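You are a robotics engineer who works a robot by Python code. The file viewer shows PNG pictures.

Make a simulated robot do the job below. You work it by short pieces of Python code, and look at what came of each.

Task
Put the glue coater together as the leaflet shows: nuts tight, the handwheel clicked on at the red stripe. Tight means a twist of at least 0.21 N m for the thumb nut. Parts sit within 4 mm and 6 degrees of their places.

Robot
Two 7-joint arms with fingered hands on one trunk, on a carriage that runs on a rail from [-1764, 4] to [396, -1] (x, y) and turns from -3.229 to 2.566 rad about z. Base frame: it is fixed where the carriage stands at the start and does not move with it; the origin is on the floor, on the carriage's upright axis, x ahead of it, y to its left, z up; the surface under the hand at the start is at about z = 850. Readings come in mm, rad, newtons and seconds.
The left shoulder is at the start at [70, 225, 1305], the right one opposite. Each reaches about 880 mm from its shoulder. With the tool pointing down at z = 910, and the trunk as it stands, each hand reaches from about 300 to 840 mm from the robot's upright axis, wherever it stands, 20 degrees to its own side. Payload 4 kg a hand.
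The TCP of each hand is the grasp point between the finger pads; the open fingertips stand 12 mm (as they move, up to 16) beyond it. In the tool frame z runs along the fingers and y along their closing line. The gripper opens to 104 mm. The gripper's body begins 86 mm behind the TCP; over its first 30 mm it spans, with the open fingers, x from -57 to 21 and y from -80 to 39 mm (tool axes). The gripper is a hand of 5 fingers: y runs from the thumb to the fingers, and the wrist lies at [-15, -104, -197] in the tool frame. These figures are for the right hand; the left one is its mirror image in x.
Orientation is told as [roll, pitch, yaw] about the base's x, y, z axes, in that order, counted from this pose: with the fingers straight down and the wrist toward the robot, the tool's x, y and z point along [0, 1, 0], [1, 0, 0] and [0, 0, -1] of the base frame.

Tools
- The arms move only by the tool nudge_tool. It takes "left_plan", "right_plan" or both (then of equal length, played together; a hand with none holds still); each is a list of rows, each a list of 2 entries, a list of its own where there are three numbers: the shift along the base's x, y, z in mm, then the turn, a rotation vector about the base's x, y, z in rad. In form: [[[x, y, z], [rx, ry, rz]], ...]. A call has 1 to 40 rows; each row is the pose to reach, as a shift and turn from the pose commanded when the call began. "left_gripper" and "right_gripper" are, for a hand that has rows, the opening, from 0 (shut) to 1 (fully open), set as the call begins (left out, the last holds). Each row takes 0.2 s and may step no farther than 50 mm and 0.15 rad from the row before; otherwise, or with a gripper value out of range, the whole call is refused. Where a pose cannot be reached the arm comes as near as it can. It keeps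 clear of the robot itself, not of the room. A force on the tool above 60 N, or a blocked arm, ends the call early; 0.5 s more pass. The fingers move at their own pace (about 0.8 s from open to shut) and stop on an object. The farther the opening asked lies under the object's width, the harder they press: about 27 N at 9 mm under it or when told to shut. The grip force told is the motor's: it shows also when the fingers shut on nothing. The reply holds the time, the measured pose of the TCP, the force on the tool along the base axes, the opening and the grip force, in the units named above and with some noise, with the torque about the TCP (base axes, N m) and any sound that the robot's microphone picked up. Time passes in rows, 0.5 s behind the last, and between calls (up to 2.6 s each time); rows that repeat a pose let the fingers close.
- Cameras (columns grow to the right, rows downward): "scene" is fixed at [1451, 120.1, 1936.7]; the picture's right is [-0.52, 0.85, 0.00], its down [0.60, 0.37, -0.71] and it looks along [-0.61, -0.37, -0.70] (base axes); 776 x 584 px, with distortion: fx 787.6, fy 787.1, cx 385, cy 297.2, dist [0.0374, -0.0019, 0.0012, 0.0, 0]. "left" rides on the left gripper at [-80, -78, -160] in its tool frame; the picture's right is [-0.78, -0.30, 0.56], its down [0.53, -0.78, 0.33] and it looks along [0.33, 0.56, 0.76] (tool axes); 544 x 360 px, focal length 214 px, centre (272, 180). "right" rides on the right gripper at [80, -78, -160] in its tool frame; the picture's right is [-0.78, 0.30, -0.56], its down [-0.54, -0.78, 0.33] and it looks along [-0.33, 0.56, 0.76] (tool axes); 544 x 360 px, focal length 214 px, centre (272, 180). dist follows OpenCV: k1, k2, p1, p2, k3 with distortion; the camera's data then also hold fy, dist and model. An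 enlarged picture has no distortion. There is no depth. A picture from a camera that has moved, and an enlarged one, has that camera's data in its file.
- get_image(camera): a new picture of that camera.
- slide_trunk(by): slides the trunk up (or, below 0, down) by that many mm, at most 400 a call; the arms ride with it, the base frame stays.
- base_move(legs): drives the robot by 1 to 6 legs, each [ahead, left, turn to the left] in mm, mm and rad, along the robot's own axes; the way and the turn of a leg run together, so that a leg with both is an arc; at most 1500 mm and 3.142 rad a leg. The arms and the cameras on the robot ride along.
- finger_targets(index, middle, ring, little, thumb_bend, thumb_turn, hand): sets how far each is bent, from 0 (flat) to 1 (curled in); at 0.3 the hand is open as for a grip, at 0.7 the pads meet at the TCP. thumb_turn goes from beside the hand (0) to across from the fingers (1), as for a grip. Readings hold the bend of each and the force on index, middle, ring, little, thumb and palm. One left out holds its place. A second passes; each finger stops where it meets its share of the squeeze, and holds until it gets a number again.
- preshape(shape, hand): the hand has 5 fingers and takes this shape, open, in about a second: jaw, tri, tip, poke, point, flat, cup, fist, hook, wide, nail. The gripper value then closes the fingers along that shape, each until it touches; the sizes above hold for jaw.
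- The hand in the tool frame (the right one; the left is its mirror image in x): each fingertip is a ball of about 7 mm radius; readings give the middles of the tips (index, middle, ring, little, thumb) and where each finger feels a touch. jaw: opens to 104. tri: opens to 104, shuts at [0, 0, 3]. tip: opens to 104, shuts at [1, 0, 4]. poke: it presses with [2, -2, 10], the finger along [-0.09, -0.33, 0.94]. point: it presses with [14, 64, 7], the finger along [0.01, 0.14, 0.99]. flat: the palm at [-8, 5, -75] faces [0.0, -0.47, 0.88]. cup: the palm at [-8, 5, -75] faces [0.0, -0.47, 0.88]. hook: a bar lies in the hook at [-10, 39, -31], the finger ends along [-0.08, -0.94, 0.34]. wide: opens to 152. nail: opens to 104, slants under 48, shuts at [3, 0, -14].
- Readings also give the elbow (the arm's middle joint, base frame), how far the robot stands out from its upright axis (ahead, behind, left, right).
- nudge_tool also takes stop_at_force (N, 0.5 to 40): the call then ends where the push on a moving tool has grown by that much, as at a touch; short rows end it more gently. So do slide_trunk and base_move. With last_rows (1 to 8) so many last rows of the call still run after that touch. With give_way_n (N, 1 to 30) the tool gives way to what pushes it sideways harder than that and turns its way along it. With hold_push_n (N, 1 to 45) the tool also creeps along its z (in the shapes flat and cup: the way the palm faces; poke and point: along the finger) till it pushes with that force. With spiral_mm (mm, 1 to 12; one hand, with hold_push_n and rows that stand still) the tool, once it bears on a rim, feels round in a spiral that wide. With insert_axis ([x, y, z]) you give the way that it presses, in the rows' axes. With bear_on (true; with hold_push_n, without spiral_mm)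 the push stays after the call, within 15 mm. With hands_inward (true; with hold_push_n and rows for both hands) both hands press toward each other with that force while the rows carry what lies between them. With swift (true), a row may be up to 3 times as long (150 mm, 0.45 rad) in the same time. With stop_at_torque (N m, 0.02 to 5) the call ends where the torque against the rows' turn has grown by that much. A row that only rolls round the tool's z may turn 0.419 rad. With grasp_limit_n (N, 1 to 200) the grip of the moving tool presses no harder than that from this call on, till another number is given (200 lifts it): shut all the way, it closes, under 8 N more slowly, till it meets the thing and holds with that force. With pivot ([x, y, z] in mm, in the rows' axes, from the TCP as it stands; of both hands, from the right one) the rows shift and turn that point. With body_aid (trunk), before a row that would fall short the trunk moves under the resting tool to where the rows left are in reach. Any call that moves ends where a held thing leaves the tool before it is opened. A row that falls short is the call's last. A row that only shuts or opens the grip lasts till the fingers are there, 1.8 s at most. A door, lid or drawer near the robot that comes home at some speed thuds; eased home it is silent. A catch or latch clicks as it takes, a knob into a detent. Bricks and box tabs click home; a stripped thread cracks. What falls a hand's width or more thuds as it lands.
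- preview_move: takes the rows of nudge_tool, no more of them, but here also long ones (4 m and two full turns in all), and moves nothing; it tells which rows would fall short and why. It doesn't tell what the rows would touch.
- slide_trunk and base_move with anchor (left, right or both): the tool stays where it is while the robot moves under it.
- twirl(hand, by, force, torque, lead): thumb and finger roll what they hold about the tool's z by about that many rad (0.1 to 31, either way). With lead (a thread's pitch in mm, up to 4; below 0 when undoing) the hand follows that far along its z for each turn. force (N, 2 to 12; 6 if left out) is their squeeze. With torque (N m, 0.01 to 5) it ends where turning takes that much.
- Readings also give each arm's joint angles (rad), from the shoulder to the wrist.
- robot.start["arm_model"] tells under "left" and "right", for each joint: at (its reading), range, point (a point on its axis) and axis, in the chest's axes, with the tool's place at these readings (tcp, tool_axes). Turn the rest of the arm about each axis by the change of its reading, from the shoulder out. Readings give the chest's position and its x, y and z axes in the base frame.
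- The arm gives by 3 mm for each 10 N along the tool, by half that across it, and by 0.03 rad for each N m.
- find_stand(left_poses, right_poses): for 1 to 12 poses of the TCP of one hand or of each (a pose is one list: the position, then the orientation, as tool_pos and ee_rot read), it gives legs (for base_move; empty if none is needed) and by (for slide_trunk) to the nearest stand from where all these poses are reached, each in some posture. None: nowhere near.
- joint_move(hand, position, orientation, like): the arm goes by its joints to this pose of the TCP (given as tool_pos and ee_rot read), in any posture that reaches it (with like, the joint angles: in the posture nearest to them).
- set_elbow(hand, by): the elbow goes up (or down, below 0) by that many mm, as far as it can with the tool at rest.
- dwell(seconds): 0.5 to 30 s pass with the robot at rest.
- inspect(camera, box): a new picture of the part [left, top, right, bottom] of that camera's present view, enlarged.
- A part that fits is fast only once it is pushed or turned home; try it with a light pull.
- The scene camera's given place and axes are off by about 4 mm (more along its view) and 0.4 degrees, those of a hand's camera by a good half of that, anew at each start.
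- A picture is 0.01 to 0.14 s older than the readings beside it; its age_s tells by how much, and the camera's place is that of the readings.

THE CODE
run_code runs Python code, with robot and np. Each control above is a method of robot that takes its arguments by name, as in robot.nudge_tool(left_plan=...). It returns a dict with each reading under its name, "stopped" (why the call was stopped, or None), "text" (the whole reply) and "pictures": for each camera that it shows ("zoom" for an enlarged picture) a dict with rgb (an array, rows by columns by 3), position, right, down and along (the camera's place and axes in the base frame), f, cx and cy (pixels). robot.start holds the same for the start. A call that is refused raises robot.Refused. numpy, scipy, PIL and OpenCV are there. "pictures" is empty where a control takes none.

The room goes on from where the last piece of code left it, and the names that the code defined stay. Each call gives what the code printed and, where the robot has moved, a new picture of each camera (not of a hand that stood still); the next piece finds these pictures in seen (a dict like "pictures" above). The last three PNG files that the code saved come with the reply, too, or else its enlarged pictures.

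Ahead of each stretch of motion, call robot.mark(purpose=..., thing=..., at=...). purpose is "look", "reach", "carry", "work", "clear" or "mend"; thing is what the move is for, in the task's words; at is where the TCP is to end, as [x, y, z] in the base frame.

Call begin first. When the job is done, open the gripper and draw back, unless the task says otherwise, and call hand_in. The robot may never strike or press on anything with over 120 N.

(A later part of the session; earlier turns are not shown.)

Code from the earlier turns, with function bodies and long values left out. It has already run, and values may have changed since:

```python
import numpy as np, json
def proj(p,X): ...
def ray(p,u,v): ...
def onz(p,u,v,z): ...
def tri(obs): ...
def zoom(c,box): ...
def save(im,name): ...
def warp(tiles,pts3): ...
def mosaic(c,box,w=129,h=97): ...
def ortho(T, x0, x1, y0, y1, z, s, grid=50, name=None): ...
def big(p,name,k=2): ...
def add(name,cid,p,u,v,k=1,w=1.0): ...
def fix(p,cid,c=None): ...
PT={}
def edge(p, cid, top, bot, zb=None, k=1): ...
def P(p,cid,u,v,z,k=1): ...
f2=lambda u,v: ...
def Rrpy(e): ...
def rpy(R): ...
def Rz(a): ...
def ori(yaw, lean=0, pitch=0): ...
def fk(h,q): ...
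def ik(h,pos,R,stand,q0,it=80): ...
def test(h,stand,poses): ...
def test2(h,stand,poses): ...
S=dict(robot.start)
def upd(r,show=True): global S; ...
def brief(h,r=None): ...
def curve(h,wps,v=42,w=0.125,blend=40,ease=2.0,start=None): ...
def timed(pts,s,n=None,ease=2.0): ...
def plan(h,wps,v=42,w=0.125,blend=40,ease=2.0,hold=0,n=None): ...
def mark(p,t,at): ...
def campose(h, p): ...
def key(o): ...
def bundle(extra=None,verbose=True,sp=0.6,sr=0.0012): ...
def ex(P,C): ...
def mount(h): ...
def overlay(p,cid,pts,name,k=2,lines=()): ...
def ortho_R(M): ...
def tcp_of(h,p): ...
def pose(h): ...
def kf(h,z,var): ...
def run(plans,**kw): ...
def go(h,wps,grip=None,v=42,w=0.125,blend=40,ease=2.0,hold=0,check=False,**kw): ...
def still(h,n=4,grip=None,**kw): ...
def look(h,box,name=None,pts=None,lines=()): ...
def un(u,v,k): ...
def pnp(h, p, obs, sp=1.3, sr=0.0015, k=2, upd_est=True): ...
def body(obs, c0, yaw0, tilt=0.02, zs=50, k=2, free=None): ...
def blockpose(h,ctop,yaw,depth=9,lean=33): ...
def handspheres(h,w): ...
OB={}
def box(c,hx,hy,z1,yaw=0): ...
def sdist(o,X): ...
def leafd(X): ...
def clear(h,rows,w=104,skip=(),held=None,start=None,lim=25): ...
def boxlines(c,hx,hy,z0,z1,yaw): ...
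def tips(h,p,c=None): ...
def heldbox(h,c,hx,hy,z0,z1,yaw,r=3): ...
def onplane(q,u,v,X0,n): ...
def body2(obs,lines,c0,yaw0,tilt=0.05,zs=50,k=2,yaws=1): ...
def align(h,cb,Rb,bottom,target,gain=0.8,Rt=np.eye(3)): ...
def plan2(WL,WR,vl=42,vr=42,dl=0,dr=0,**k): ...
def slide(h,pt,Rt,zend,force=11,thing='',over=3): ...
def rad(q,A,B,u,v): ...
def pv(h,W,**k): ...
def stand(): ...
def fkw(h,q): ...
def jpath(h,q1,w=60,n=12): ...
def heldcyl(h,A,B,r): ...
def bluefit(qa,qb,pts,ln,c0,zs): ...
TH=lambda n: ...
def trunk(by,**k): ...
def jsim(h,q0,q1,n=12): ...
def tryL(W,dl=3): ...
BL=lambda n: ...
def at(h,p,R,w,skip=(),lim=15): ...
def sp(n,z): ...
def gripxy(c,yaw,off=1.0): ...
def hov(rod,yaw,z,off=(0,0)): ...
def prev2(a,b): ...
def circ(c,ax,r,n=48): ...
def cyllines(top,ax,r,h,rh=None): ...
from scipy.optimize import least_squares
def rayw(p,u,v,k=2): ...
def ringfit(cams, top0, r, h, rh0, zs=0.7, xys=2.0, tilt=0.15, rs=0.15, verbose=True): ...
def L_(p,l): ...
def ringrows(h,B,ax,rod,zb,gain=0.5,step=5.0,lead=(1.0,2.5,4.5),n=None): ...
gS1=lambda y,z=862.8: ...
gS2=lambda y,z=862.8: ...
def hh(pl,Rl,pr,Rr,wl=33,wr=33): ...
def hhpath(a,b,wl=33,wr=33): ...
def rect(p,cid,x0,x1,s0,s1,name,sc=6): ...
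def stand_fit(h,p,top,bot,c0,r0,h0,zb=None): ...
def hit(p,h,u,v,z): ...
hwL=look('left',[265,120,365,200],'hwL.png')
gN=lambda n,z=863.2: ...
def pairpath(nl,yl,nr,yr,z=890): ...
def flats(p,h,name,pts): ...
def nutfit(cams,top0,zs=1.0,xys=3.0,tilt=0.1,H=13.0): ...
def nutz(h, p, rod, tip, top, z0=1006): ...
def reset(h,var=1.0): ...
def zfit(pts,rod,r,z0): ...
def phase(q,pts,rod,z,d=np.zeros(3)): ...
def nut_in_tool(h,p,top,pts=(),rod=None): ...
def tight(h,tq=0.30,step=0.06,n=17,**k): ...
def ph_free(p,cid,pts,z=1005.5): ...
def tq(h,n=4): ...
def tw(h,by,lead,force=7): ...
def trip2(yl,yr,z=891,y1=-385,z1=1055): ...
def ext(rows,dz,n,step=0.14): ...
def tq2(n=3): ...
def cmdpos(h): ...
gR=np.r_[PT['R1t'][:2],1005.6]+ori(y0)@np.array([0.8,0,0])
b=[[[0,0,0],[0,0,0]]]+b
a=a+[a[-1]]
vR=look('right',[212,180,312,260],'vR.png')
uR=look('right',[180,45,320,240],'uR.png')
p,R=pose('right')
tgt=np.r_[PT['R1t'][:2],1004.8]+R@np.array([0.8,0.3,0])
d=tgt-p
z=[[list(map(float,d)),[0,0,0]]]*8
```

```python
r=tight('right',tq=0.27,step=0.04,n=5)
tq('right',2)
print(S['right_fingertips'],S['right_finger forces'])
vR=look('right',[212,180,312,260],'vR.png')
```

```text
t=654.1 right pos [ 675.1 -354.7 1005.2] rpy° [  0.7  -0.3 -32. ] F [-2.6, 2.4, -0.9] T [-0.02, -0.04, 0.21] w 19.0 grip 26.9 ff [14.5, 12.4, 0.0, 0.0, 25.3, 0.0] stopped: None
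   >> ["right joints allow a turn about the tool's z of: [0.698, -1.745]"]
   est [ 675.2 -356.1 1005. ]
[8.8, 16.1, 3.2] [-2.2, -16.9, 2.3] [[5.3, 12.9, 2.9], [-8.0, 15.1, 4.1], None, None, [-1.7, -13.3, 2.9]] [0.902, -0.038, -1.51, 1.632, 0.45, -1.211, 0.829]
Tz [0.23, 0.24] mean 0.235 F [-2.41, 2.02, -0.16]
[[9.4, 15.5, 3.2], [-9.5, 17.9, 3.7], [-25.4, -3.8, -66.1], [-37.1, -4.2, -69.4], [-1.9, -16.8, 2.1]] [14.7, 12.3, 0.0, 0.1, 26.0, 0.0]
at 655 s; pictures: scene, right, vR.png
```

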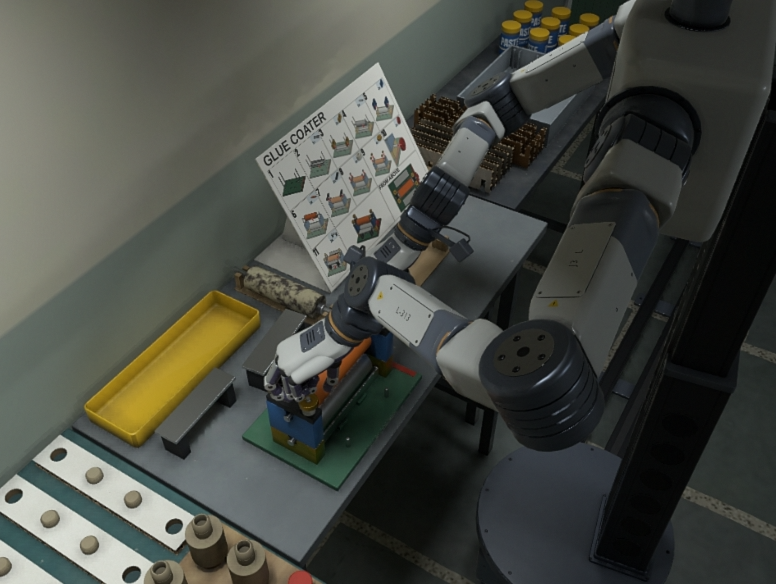

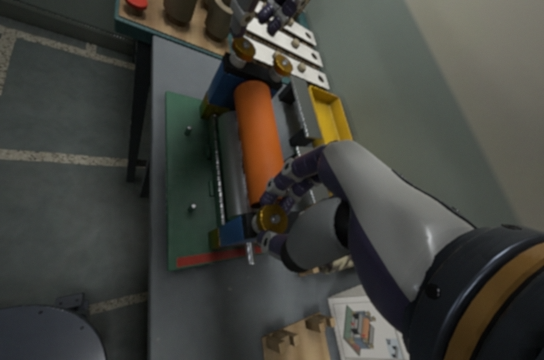

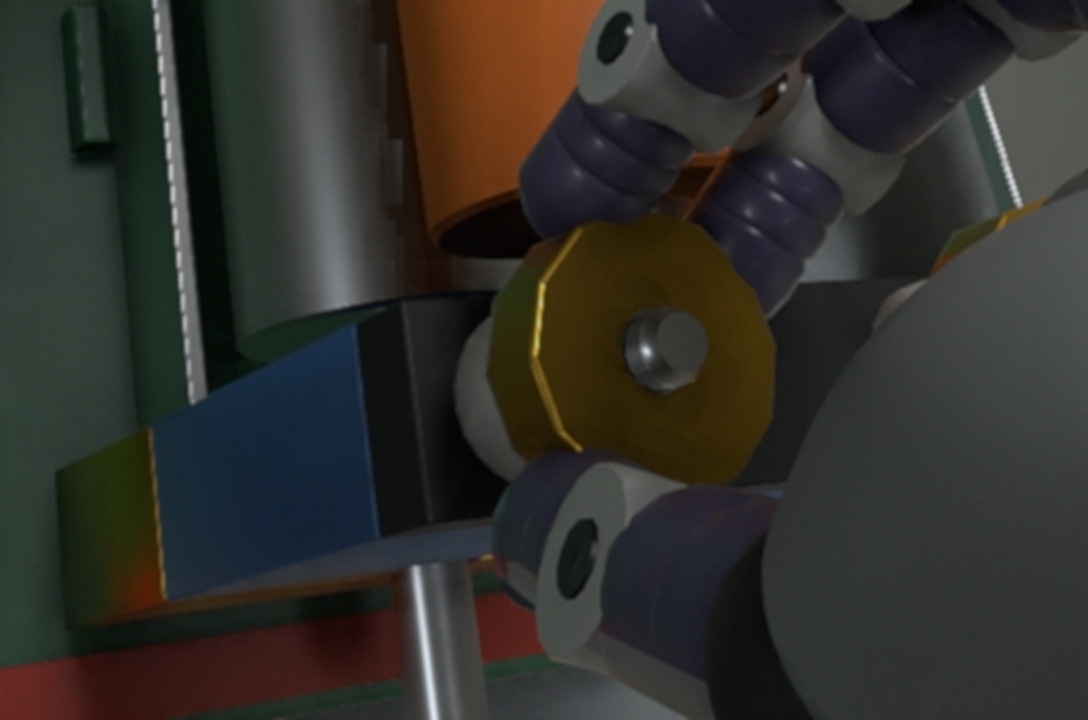

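```python
ph_free(vR,'right',[(580,223),(697,221),(748,272),(775,345),(772,418),(741,477),(559,430),(532,357),(541,283)])
r=tight('right',tq=0.12,step=0.035,n=3)
tq('right',2)
print(S['right_fingertips'],S['right_finger forces'])
vR=look('right',[212,180,312,260],'vR.png')
```

```text
centre [ 674.89 -359.06   15.13] flats 14.0
t=656.4 right pos [ 675.  -355.2 1005.5] rpy° [  0.7  -0.1 -37.6] F [-1.1, 2.9, -0.4] T [0.05, -0.03, 0.3] w 18.1 grip 27.2 ff [17.9, 12.3, 0.0, 0.0, 25.9, 0.0] stopped: None
   >> ["right joints allow a turn about the tool's z of: [0.524, -1.92]"]
   est [ 675.2 -355.8 1005.2]
[9.4, 15.5, 3.2] [-1.2, -17.5, 3.0] [[7.0, 14.3, 3.0], [-8.2, 14.4, 3.0], None, None, [-0.3, -12.6, 3.1]] [0.88, -0.058, -1.503, 1.634, 0.387, -1.279, 0.92]
Tz [0.36, 0.38] mean 0.37 F [-1.54, 2.46, 0.18]
[[9.4, 15.5, 3.2], [-9.7, 18.1, 2.8], [-25.4, -3.8, -66.1], [-37.1, -4.2, -69.4], [-1.2, -17.5, 3.0]] [18.9, 12.1, 0.0, 0.1, 26.6, 0.0]
at 657 s; pictures: scene, right, vR.png
```

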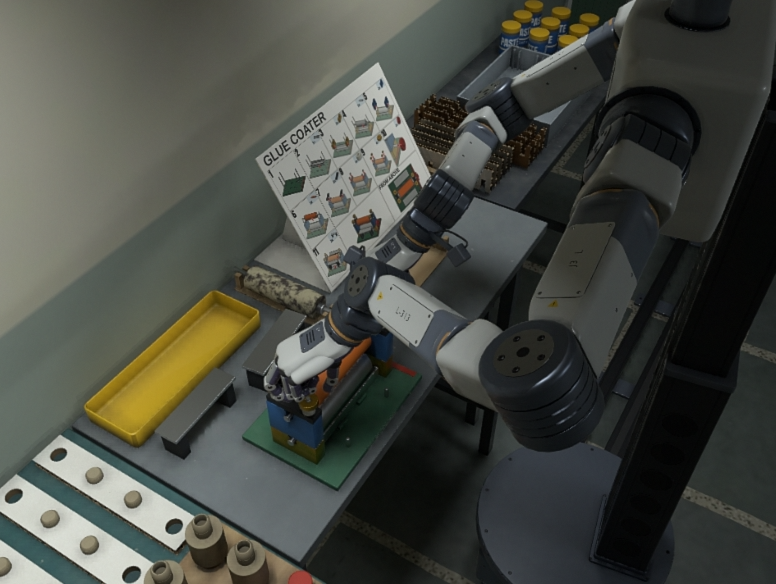

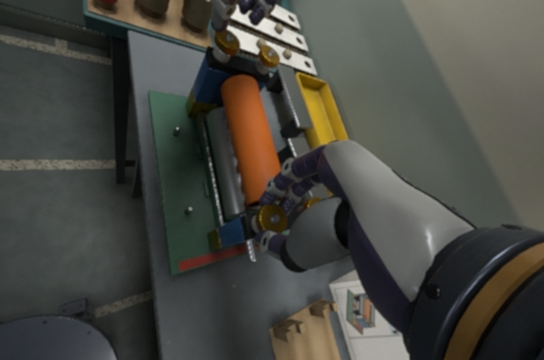

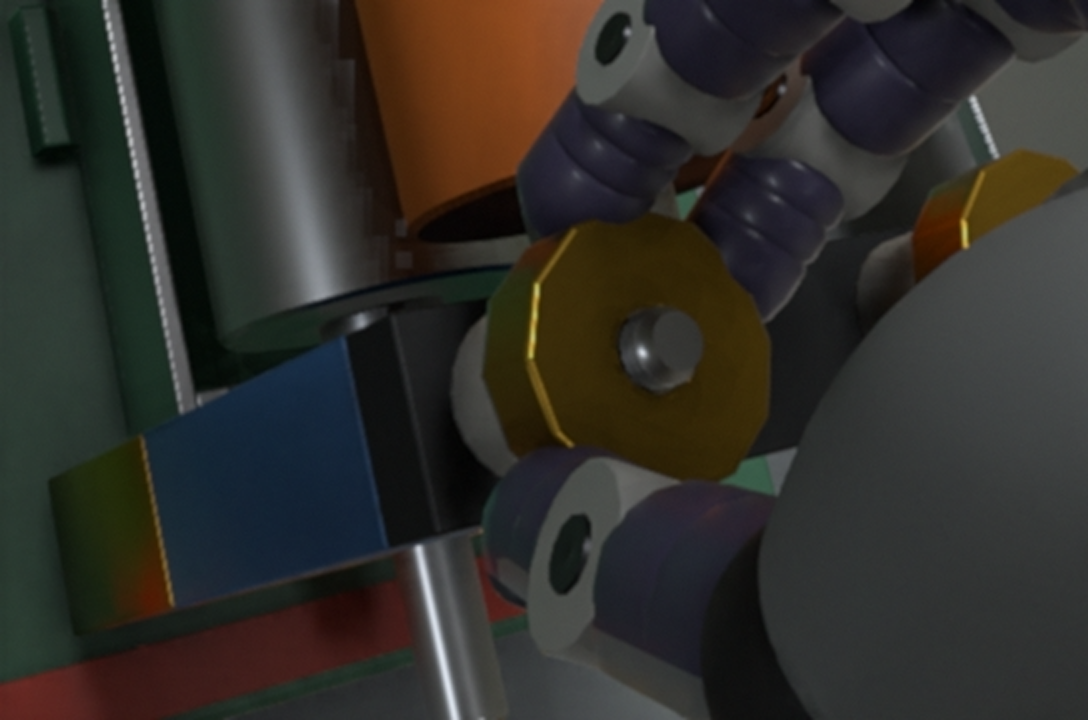

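```python
y0=-22.3; p,R=pose('right')
gR=np.r_[PT['R2t'][:2],1004.9]+ori(y0)@np.array([0.8,0.2,0])
W=[(p+[0,0,25],ori(-35),10),(gR+[0,0,25],ori(y0),10),(gR,ori(y0))]
b=[[[0,0,0],[0,0,0]]]*2+plan('right',W,v=16,ease=2)
print(robot.preview_move(right_plan=ext(b,0,7))['text'][:200]); clear('right',b,w=42,skip=('Gnear',),lim=12); print(len(b))
mark('reach','brass thumb nut',gR)
r=run({'right':(b,0.40)})
uR=look('right',[130,45,320,260],'uR.png')
vR=look('right',[212,180,312,260],'vR.png')
```

```text
every row is in reach
right fingertips at the last pose, as now bent (base frame): [[688.0, -431.0, 1002.0], [669.0, -437.0, 1002.0], [650.0, -418.0, 1071.0], [638.0, -419.0, 1075.0], [671.0, -401.0, 
clearance {'orange': (6.7, 'row0.0', (7, 28, 4)), 'NR2': (3.8, 'row10.0', (0, -28, 3)), 'NR1': (4.8, 'row0.0', (0, -28, 3))}
11
t=660.6 right pos [ 675.5 -417.1 1005.2] rpy° [ -0.3  -0.2 -23.1] F [0.3, -0.3, 0.0] T [0.03, -0.01, 0.02] w 41.4 grip 0.1 ff [0.1, 0.0, 0.0, 0.1, 0.0, 0.0] stopped: None
   >> ["right joints allow a turn about the tool's z of: [1.047, -1.396]"]
   est [ 675.4 -416.8 1005.1]
at 661 s; pictures: scene, right, uR.png, vR.png
```

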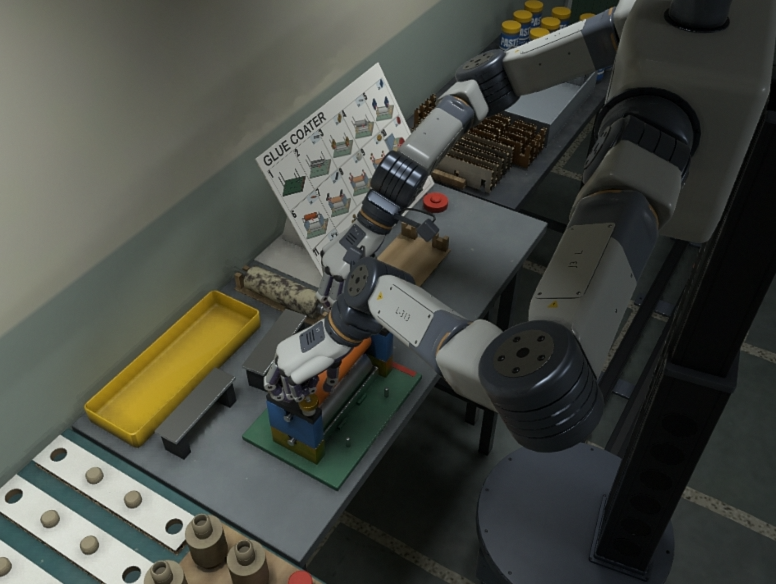

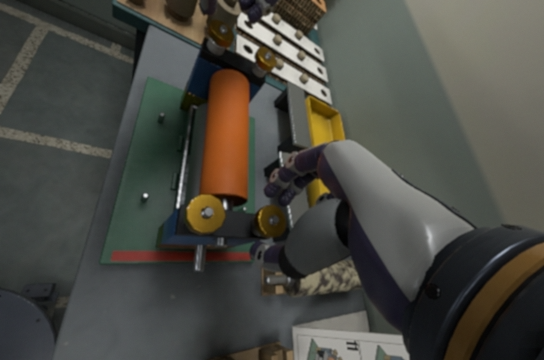

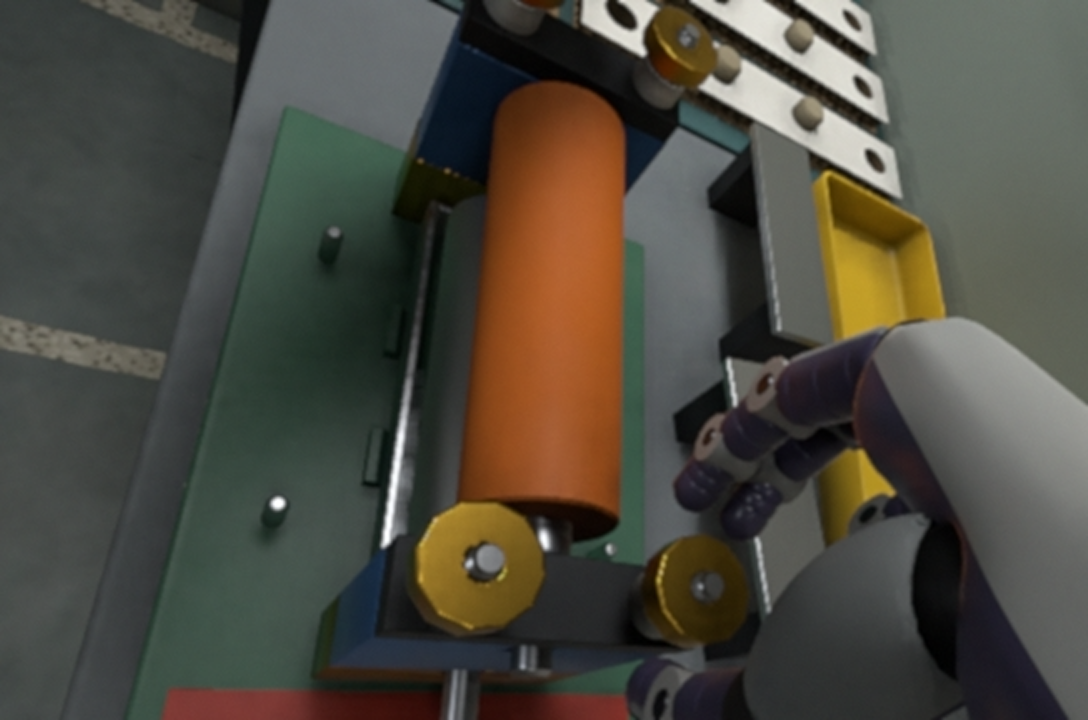

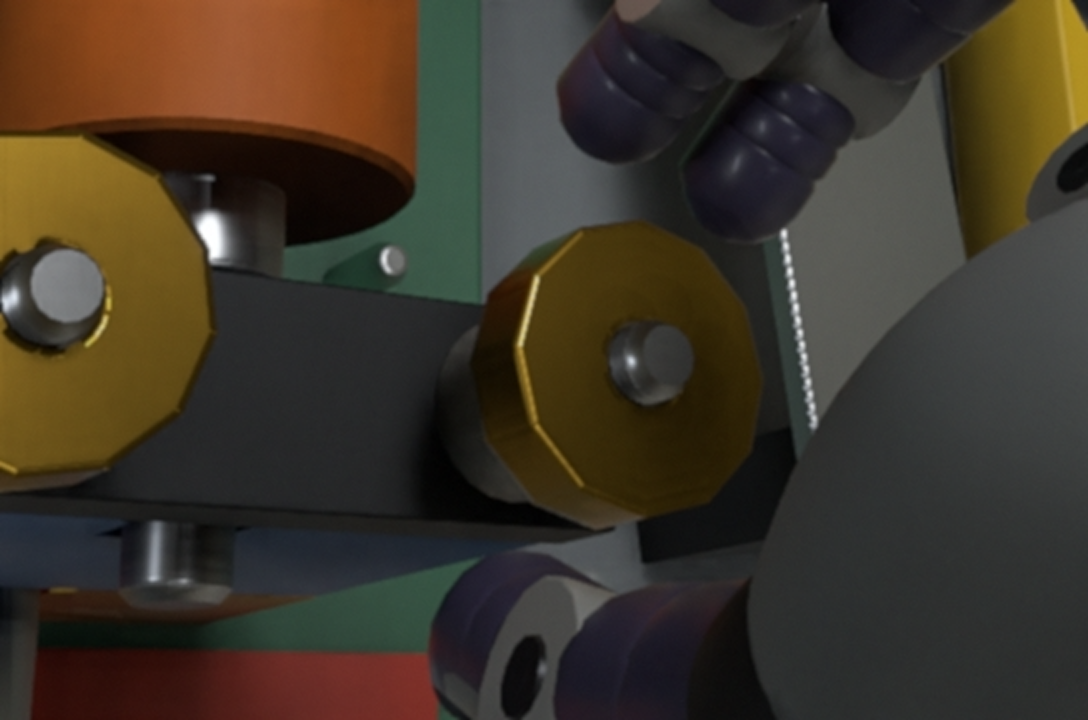

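```python
c=pnp('right',uR,[(vR,'R2t',668,356),(vR,'R1t',68,286),(vR,'D2t',392,261),(uR,'D1t',277,503),(uR,'D3t',334,233),(uR,'R4t',690,32)])
ph_free(vR,'right',[(582,228),(641,220),(704,250),(748,307),(764,381),(751,451),(708,503),(645,518),(582,490),(534,427),(516,348),(534,274)])
p,R=pose('right'); tgt=np.r_[PT['R2t'][:2],1004.8]+R@np.array([0.7,0.0,0]); d=tgt-p; print(p,d)
z=[[list(map(float,d)),[0,0,0]]]*8
mark('work','brass thumb nut',tgt)
r=run({'right':(z,0.0)},grasp_limit_n=200)
print(S['right_fingertips'],S['right_finger forces'])
r=tight('right',tq=0.27,step=0.04,n=8)
tq('right',1)
print(S['right_fingertips'],S['right_finger forces'])
vR=look('right',[212,180,312,260],'vR.png')
```

```text
pnp [-0.7  0.2  0.9] [-0.3  0.   0.7] res [0.3 0.2 0.4 0.7 0.2 0.5] tcp [ 676.6 -416.1 1003.8]
centre [ 674.9  -418.66   15.13] flats 13.5
[ 676.173 -416.334 1004.252] [-1.025 -0.232  0.544]
t=662.5 right pos [ 674.5 -417.5 1004.3] rpy° [ -0.3  -0.2 -23.1] F [-1.4, -0.6, 0.1] T [0.03, 0.0, -0.01] w 17.6 grip 27.0 ff [14.7, 12.3, 0.0, 0.1, 25.1, 0.0] stopped: None
   >> ["right joints allow a turn about the tool's z of: [1.047, -1.396]"]
   est [ 675.  -416.7 1004.7]
[[8.4, 17.6, 3.6], [-9.0, 15.7, 2.4], [-25.5, -7.3, -63.0], [-36.3, -6.3, -67.5], [-1.3, -17.6, 3.4]] [14.7, 12.3, 0.0, 0.1, 25.1, 0.0]
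t=664.9 right pos [ 674.4 -417.3 1004.4] rpy° [  0.   -0.1 -41.3] F [0.8, 2.0, 0.7] T [0.0, -0.02, 0.16] w 16.8 grip 27.4 ff [15.1, 11.0, 0.1, 0.0, 26.0, 0.0] stopped: None
   >> ["right joints allow a turn about the tool's z of: [0.698, -1.745]"]
   est [ 674.8 -416.9 1004.6]
[8.4, 16.3, 4.1] [-1.9, -17.3, 3.4] [[8.6, 12.1, 4.1], [-7.0, 12.8, 2.5], None, None, [-0.5, -13.7, 3.2]] [0.976, -0.044, -1.501, 1.511, 0.468, -1.196, 0.918]
Tz [0.2] mean 0.2 F [0.93, 1.28, -0.06]
[[8.4, 16.3, 4.1], [-8.9, 16.7, 2.4], [-25.2, -4.1, -66.3], [-38.0, -5.9, -70.9], [-1.9, -17.3, 3.4]] [15.2, 10.4, 0.1, 0.0, 25.9, 0.1]
at 665 s; pictures: scene, right, vR.png
```

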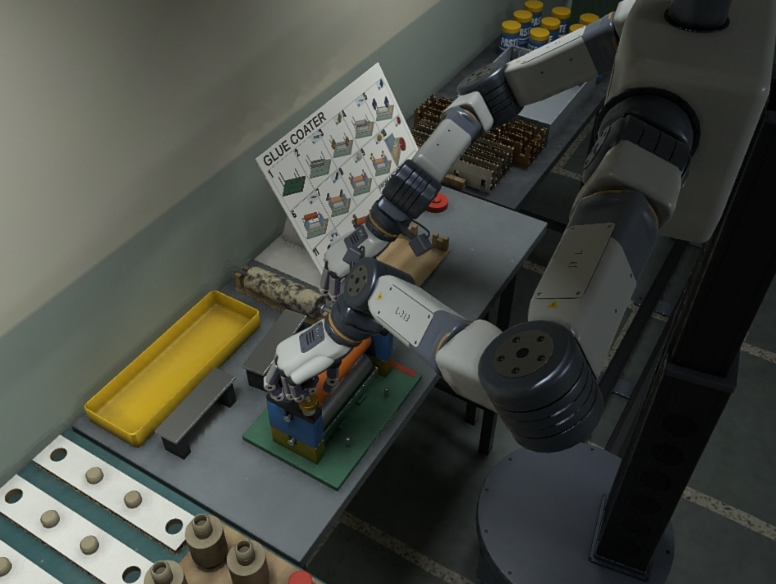

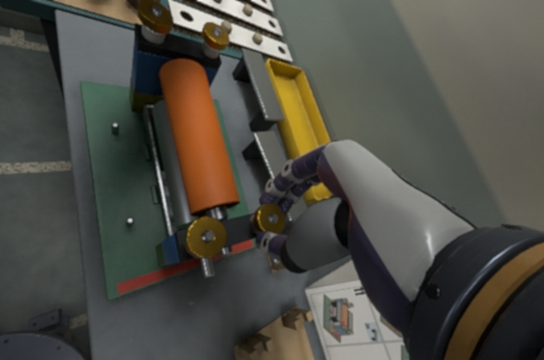

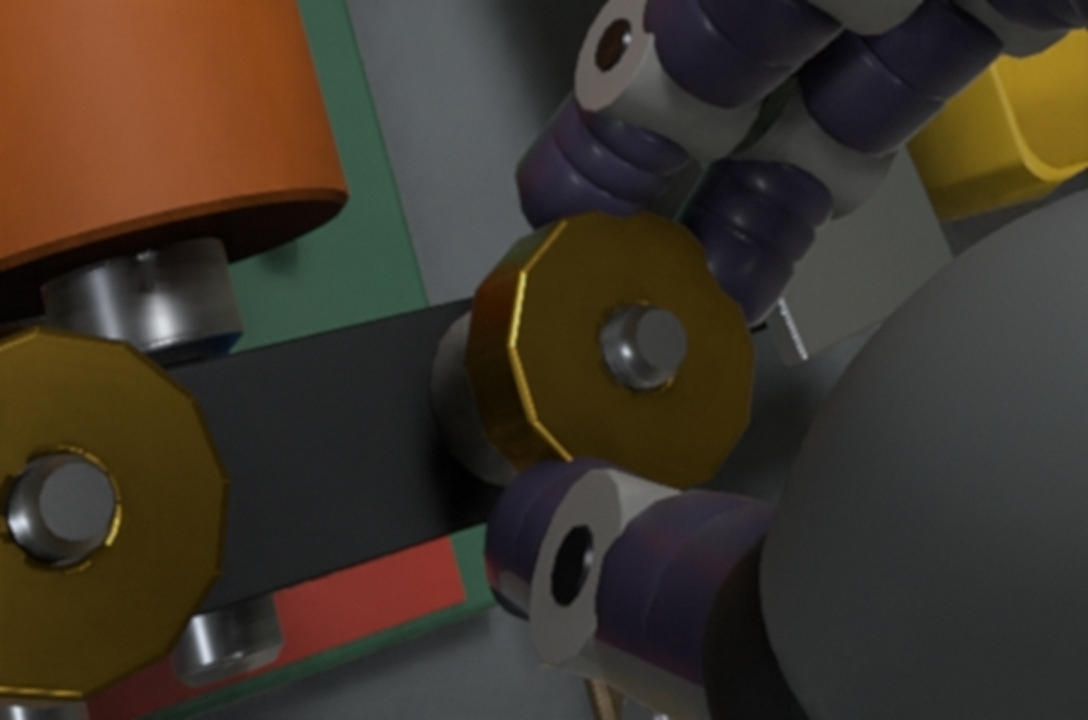

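```python
ph_free(vR,'right',[(564,219),(681,224),(753,345),(748,418),(713,477),(533,425),(509,347),(522,272)])
r=tight('right',tq=0.14,step=0.035,n=5)
tq('right',2)
print(S['right_fingertips'],S['right_finger forces'])
vR=look('right',[212,180,312,260],'vR.png')
```

```text
centre [ 675.74 -419.28   15.04] flats 2.4
t=666.8 right pos [ 674.4 -417.5 1004.3] rpy° [ -0.2  -0.1 -51.1] F [-1.1, 0.4, 0.4] T [-0.01, -0.05, 0.24] w 17.3 grip 27.2 ff [16.2, 10.2, 0.0, 0.0, 28.1, 0.0] stopped: None
   >> ["right joints allow a turn about the tool's z of: [0.524, -1.92]"]
   est [ 674.6 -417.2 1004.5]
[8.4, 16.3, 4.1] [-1.9, -17.3, 3.4] [[7.6, 11.7, 3.7], [-7.4, 13.1, 1.9], None, None, [-0.3, -14.2, 2.9]] [0.942, -0.086, -1.487, 1.497, 0.374, -1.314, 1.07]
Tz [0.23, 0.21] mean 0.22 F [-0.9, 0.39, -0.46]
[[8.4, 16.3, 4.1], [-9.1, 15.5, 2.7], [-25.2, -4.1, -66.3], [-38.0, -5.9, -70.9], [-0.6, -17.6, 3.8]] [18.0, 10.0, 0.1, 0.0, 28.5, 0.0]
at 668 s; pictures: scene, right, vR.png
```

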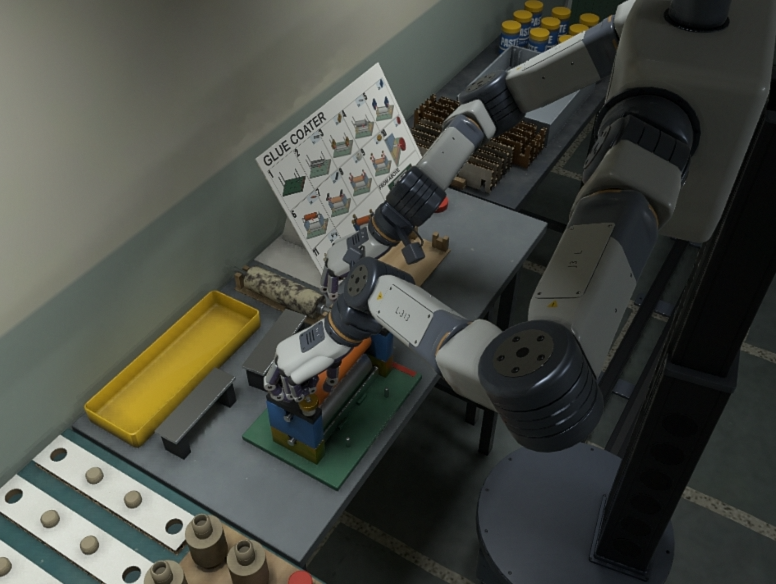

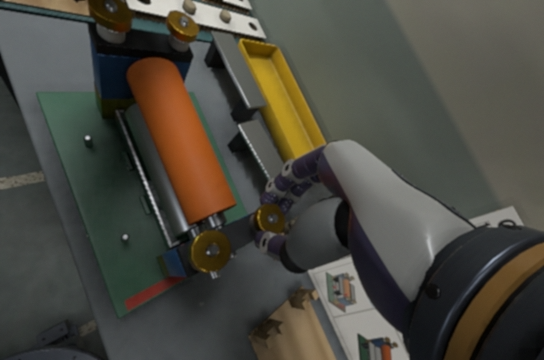

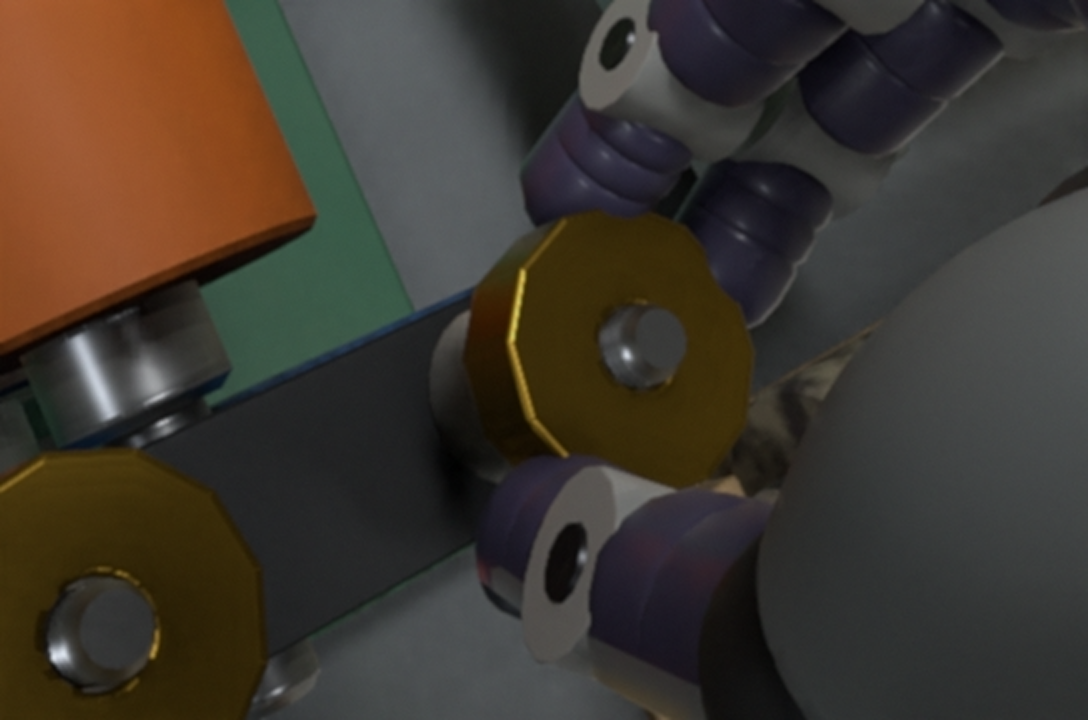

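```python
ph_free(vR,'right',[(562,217),(681,222),(753,343),(748,416),(712,476),(531,423),(508,345),(521,270)])
r=tight('right',tq=0.12,step=0.035,n=7)
tq('right',2)
print(S['right_fingertips'],S['right_finger forces'])
vR=look('right',[212,180,312,260],'vR.png')
```

```text
centre [ 675.13 -420.4    15.14] flats 22.5
t=670.4 right pos [ 674.1 -417.5 1004.5] rpy° [ -0.3  -0.1 -64.9] F [-2.9, 1.4, -1.4] T [-0.01, 0.03, 0.32] w 17.1 grip 27.0 ff [16.6, 10.1, 0.0, 0.0, 29.8, 0.1] stopped: None
   >> ["right joints allow a turn about the tool's z of: [0.349, -2.094]"]
   est [ 674.4 -417.3 1004.5]
[8.4, 16.3, 4.1] [-0.6, -17.6, 3.8] [[6.9, 13.3, 4.3], [-7.3, 12.3, 3.4], None, None, [0.1, -14.5, 2.9]] [0.962, -0.15, -1.529, 1.454, 0.33, -1.457, 1.321]
Tz [0.34, 0.34] mean 0.34 F [-2.9, 0.94, -0.92]
[[8.4, 16.3, 4.1], [-9.3, 15.7, 2.6], [-25.2, -4.1, -66.3], [-38.0, -5.9, -70.9], [-0.6, -17.6, 3.8]] [16.4, 10.0, 0.0, 0.0, 29.5, 0.0]
at 671 s; pictures: scene, right, vR.png
```

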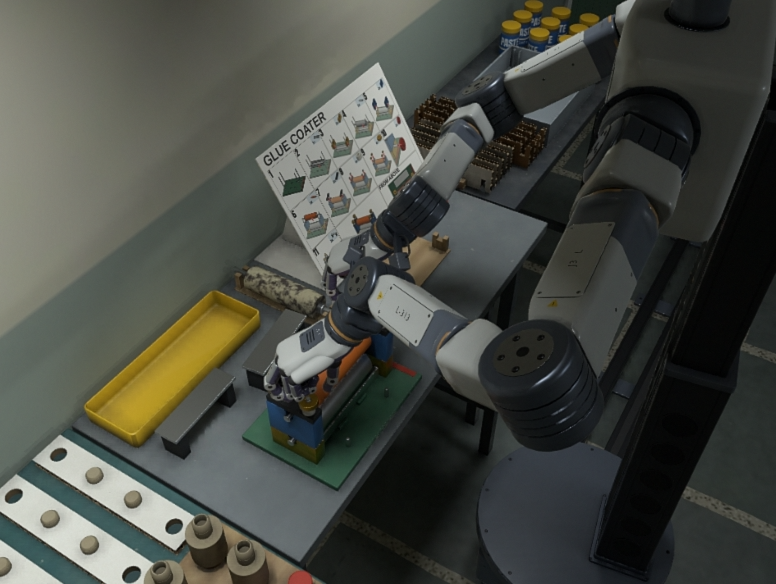

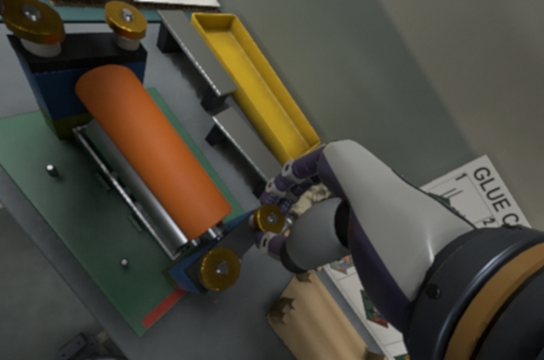

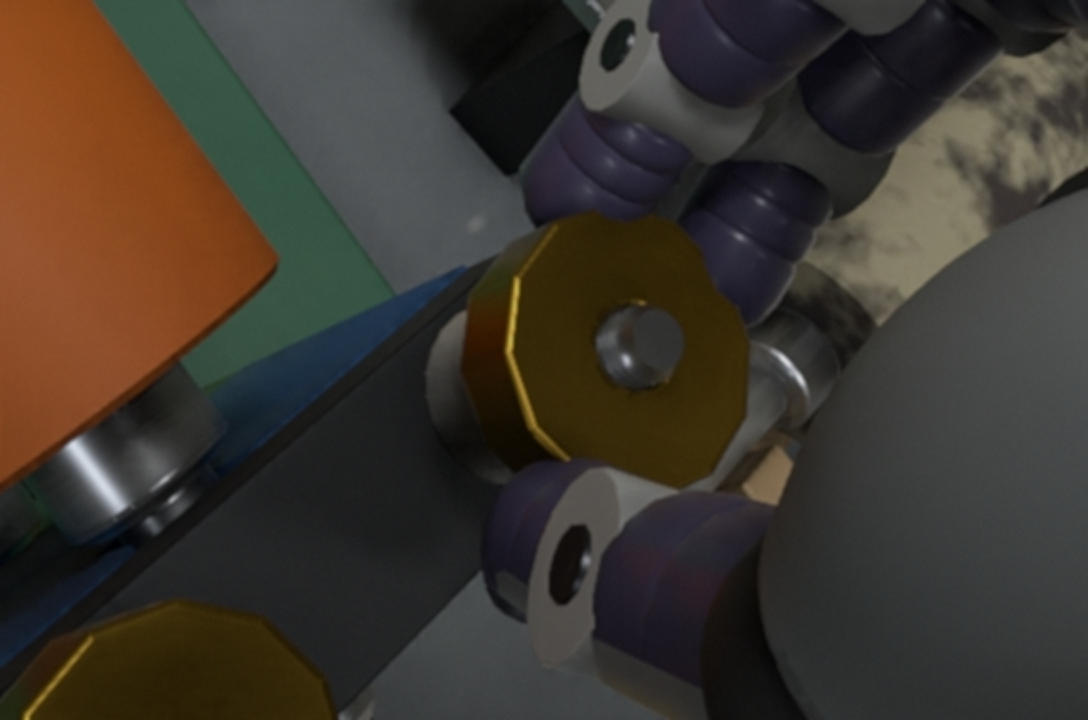

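```python
wt=[(503,91),(394,139),(314,217),(264,320),(257,425),(292,515),(373,579),(483,591),(604,547),(702,458)]
wb=[(430,619),(545,634),(660,594),(752,513),(808,400)]
for zb in (850.3,851.2):
    x=stand_fit('left',hwL,wt,wb,PT['Wb'],26,15,zb=zb)
zt=851.2+x[3]; ph_free(hwL,'left',wt,z=zt)
bt=[(378,330),(392,278),(440,228),(490,215),(530,238),(545,290),(520,345),(470,380),(425,385),(392,365)]
for z in (868,870,872):
    Y=np.array([hit(hwL,'left',u,v,z) for u,v in bt]); s=least_squares(lambda q: np.linalg.norm(Y[:,:2]-q[:2],axis=1)-q[2],np.r_[Y[:,:2].mean(0),8]); print(z,np.round(s.x,2))
print(tcp_of('left',hwL)[0], PT['Wb'])
sc=look('scene',[412,185,460,221],'sc.png')
sh=look('right',[180,250,280,330],'sh.png')
```

```text
[ 193.68 -511.21   27.91   14.32] 0.27
[ 193.78 -510.61   27.77   14.24] 0.26
centre [ 193.77 -510.61   27.76] flats 19.5
868 [ 193.36 -513.78    9.21]
870 [ 193.63 -512.26    9.09]
872 [ 193.89 -510.74    8.97]
[ 255.629 -503.978  861.35 ] [ 194.692 -512.597  870.627]
at 671 s; pictures: sc.png, sh.png
```

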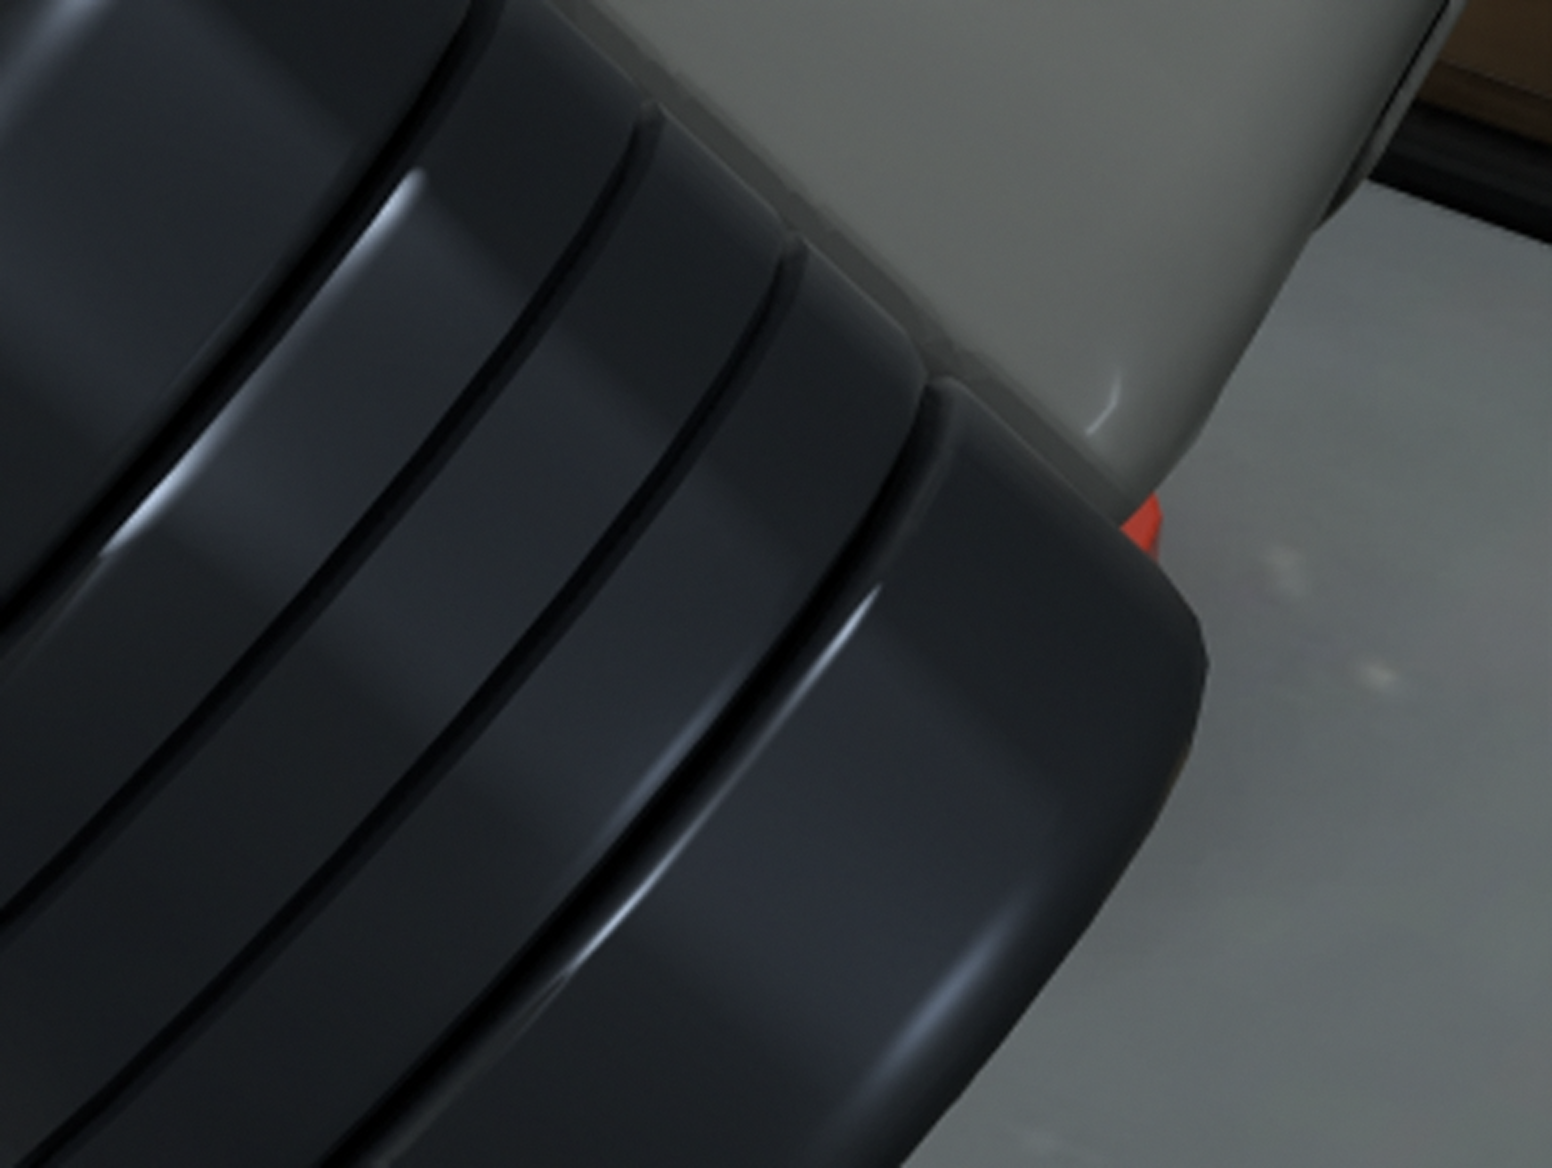

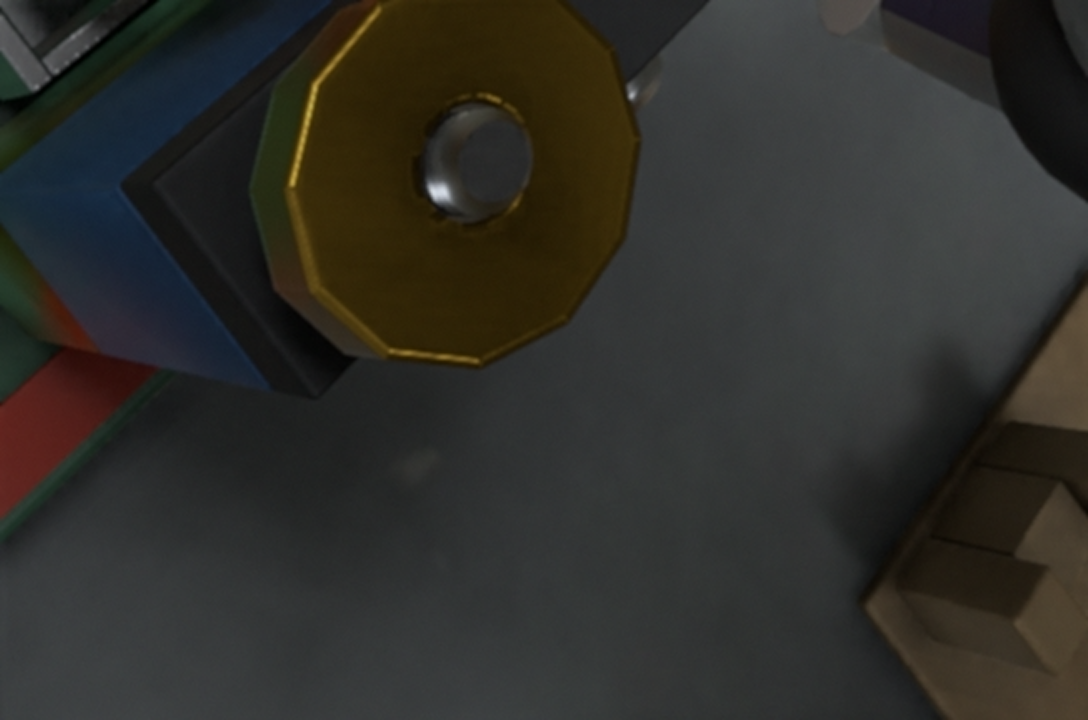

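```python
Rp=ori(-10.5,45); Rm=ori(-90,-45)
bt_=Rp.T@np.array([0,0,-1.]); print(bt_,Rm@bt_)
WC=np.array([194.8,-512.3,858.7]); gW=WC-Rp@np.array([0,0,3.7]); print(gW)
for w in (66,104):
    for dz in (0,30):
        print(w,dz,end=' '); at('right',gW+[0,dz*0.3,dz],Rp,w,skip=('W','Wb'),lim=22)
SH=np.array([636.5,-387.4,896.5])
for x in (612,622,645):
    print(x,end=' '); at('right',np.array([x,-387.4,896.5])-Rm@np.array([0,0,3.7]),Rm,56,lim=22)
print(OB['card'],OB['cardstand'],OB['cradle+'],OB['dirty'],OB['shaft'],OB['Gnear'])
pR,RR=pose('right')
WR=[(pR+[0,0,45],ori(-63),18),(np.array([560,-420,1045.]),ori(-50,8)),(np.array([300,-450,975.]),ori(-20,36)),(gW+[6,16,62],Rp,20),(gW+[0,8,32],Rp)]
b=[[[0,0,0],[0,0,0]]]*2+plan('right',WR); print(len(b)); clear('right',b,w=42,lim=20)
pv('right',WR+[(gW,Rp)])
mW=np.array([615,-387.4,896.5])-Rm@np.array([0,0,3.7])
pv('right',WR+[(gW,Rp,0),(gW+[0,8,50],Rp,15),(np.array([380,-400,960.]),ori(-50,0)),(np.array([560,-380,950.]),ori(-88,-43)),(mW,Rm,10),(mW+[30,0,0],Rm)],v=49,w=0.149,ease=1)
```

```text
[0.707 0.    0.707] [1. 0. 0.]
[ 195.277 -509.728  861.316]
66 0 clearance {'leaf': (11.6, 'row1.0', (-10, 40, 4))}
66 30 clearance {}
104 0 clearance {'cardstand': (6.2, 'row1.0', (0, -64, -22)), 'leaf': (8.6, 'row0.0', (-10, 59, 4))}
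104 30 clearance {'cardstand': (16.8, 'row1.0', (0, -59, 3))}
612 clearance {'cradle+': (5.4, 'row0.0', (-42, 12, -50))}
622 clearance {'cradle+': (10.6, 'row1.0', (-42, 12, -50))}
645 clearance {'R1': (17.8, 'row0.0', (0, -35, 3)), 'R2': (13.3, 'row0.0', (7, 35, 4)), 'base': (18.3, 'row1.0', (-10, 35, 4)), 'cradle+': (21.4, 'row0.0', (-46, 25, -85)), 'Gnear': (4.8, 'row1.0', (7, 35, 4)), 'shaft': (20.0, 'row0.0', (0, -35, 3)), 'NR2': (2.3, 'row1.0', (7, 35, 4)), 'NR1': (6.9, 'row1.0', (0, -35, 3))}
('box', array([  -2.347, -551.434]), 100, 128, np.float64(918.6204885113275), 0) ('box', array([ 105.653, -520.   ]), 12, 65, 872, 0) ('box', array([ 531., -470.]), 8, 58, 894, 0) ('box', array([ 622., -610.]), 30, 125, 910, 0) ('box', array([ 770. , -387.4]), 134, 6, 902, 0) ('box', array([ 674.939, -387.265]), 12, 44, 977.6, 0)
18
clearance {'R2': (15.4, 'row0.0', (0, -28, 3)), 'Gnear': (14.9, 'row0.0', (0, -28, 3)), 'W': (11.6, 'row18.0', (7, 28, 4)), 'Wb': (16.4, 'row18.0', (7, 28, 4)), 'NR2': (4.1, 'row0.0', (0, -28, 3)), 'NR1': (12.8, 'row2.0', (0, -28, 3))}
17 every row is in reach
30 every row is in reach
at 671 s; pictures: scene
```

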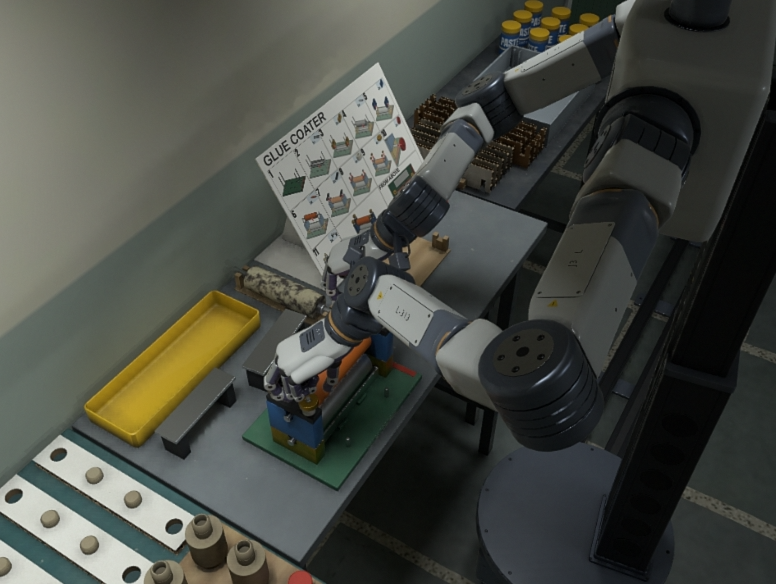

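```python
OB['NR1']=('cyl',np.array(PT['R1t'][:2]),15,1006); 
print(robot.preview_move(right_plan=b)['text'][:80])
mark('reach','red handwheel',gW)
r=run({'right':(b,0.40)})
r=robot.preshape(shape='tip',hand='right'); upd(r)
print(S['right_joint angles'],S['right_fingertips'])
uR=look('right',[170,130,370,290],'uR.png')
sc=look('scene',[395,165,475,225],'sc.png')
```

```text
every row is in reach
right fingertips at the last pose, as now bent (base frame
t=676.5 right pos [ 196.9 -501.8  894.6] rpy° [-45.   -0.6 -10.7] F [0.0, 0.3, -0.4] T [0.01, -0.01, 0.0] w 42.9 grip 0.0 ff [0.0, 0.0, 0.0, 0.0, 0.0, 0.0] stopped: None
   >> ["right joints allow a turn about the tool's z of: [4.189, -0.698]"]
   est [ 196.2 -501.8  894. ]
[0.918, 1.119, -1.969, 1.857, -0.88, -0.532, 1.107] [[0.3, 55.1, 3.5], [-8.8, -3.5, -44.2], [-25.0, -6.8, -54.8], [-36.0, -8.4, -61.8], [-0.4, -58.5, 1.8]]
at 678 s; pictures: scene, right, uR.png, sc.png
```

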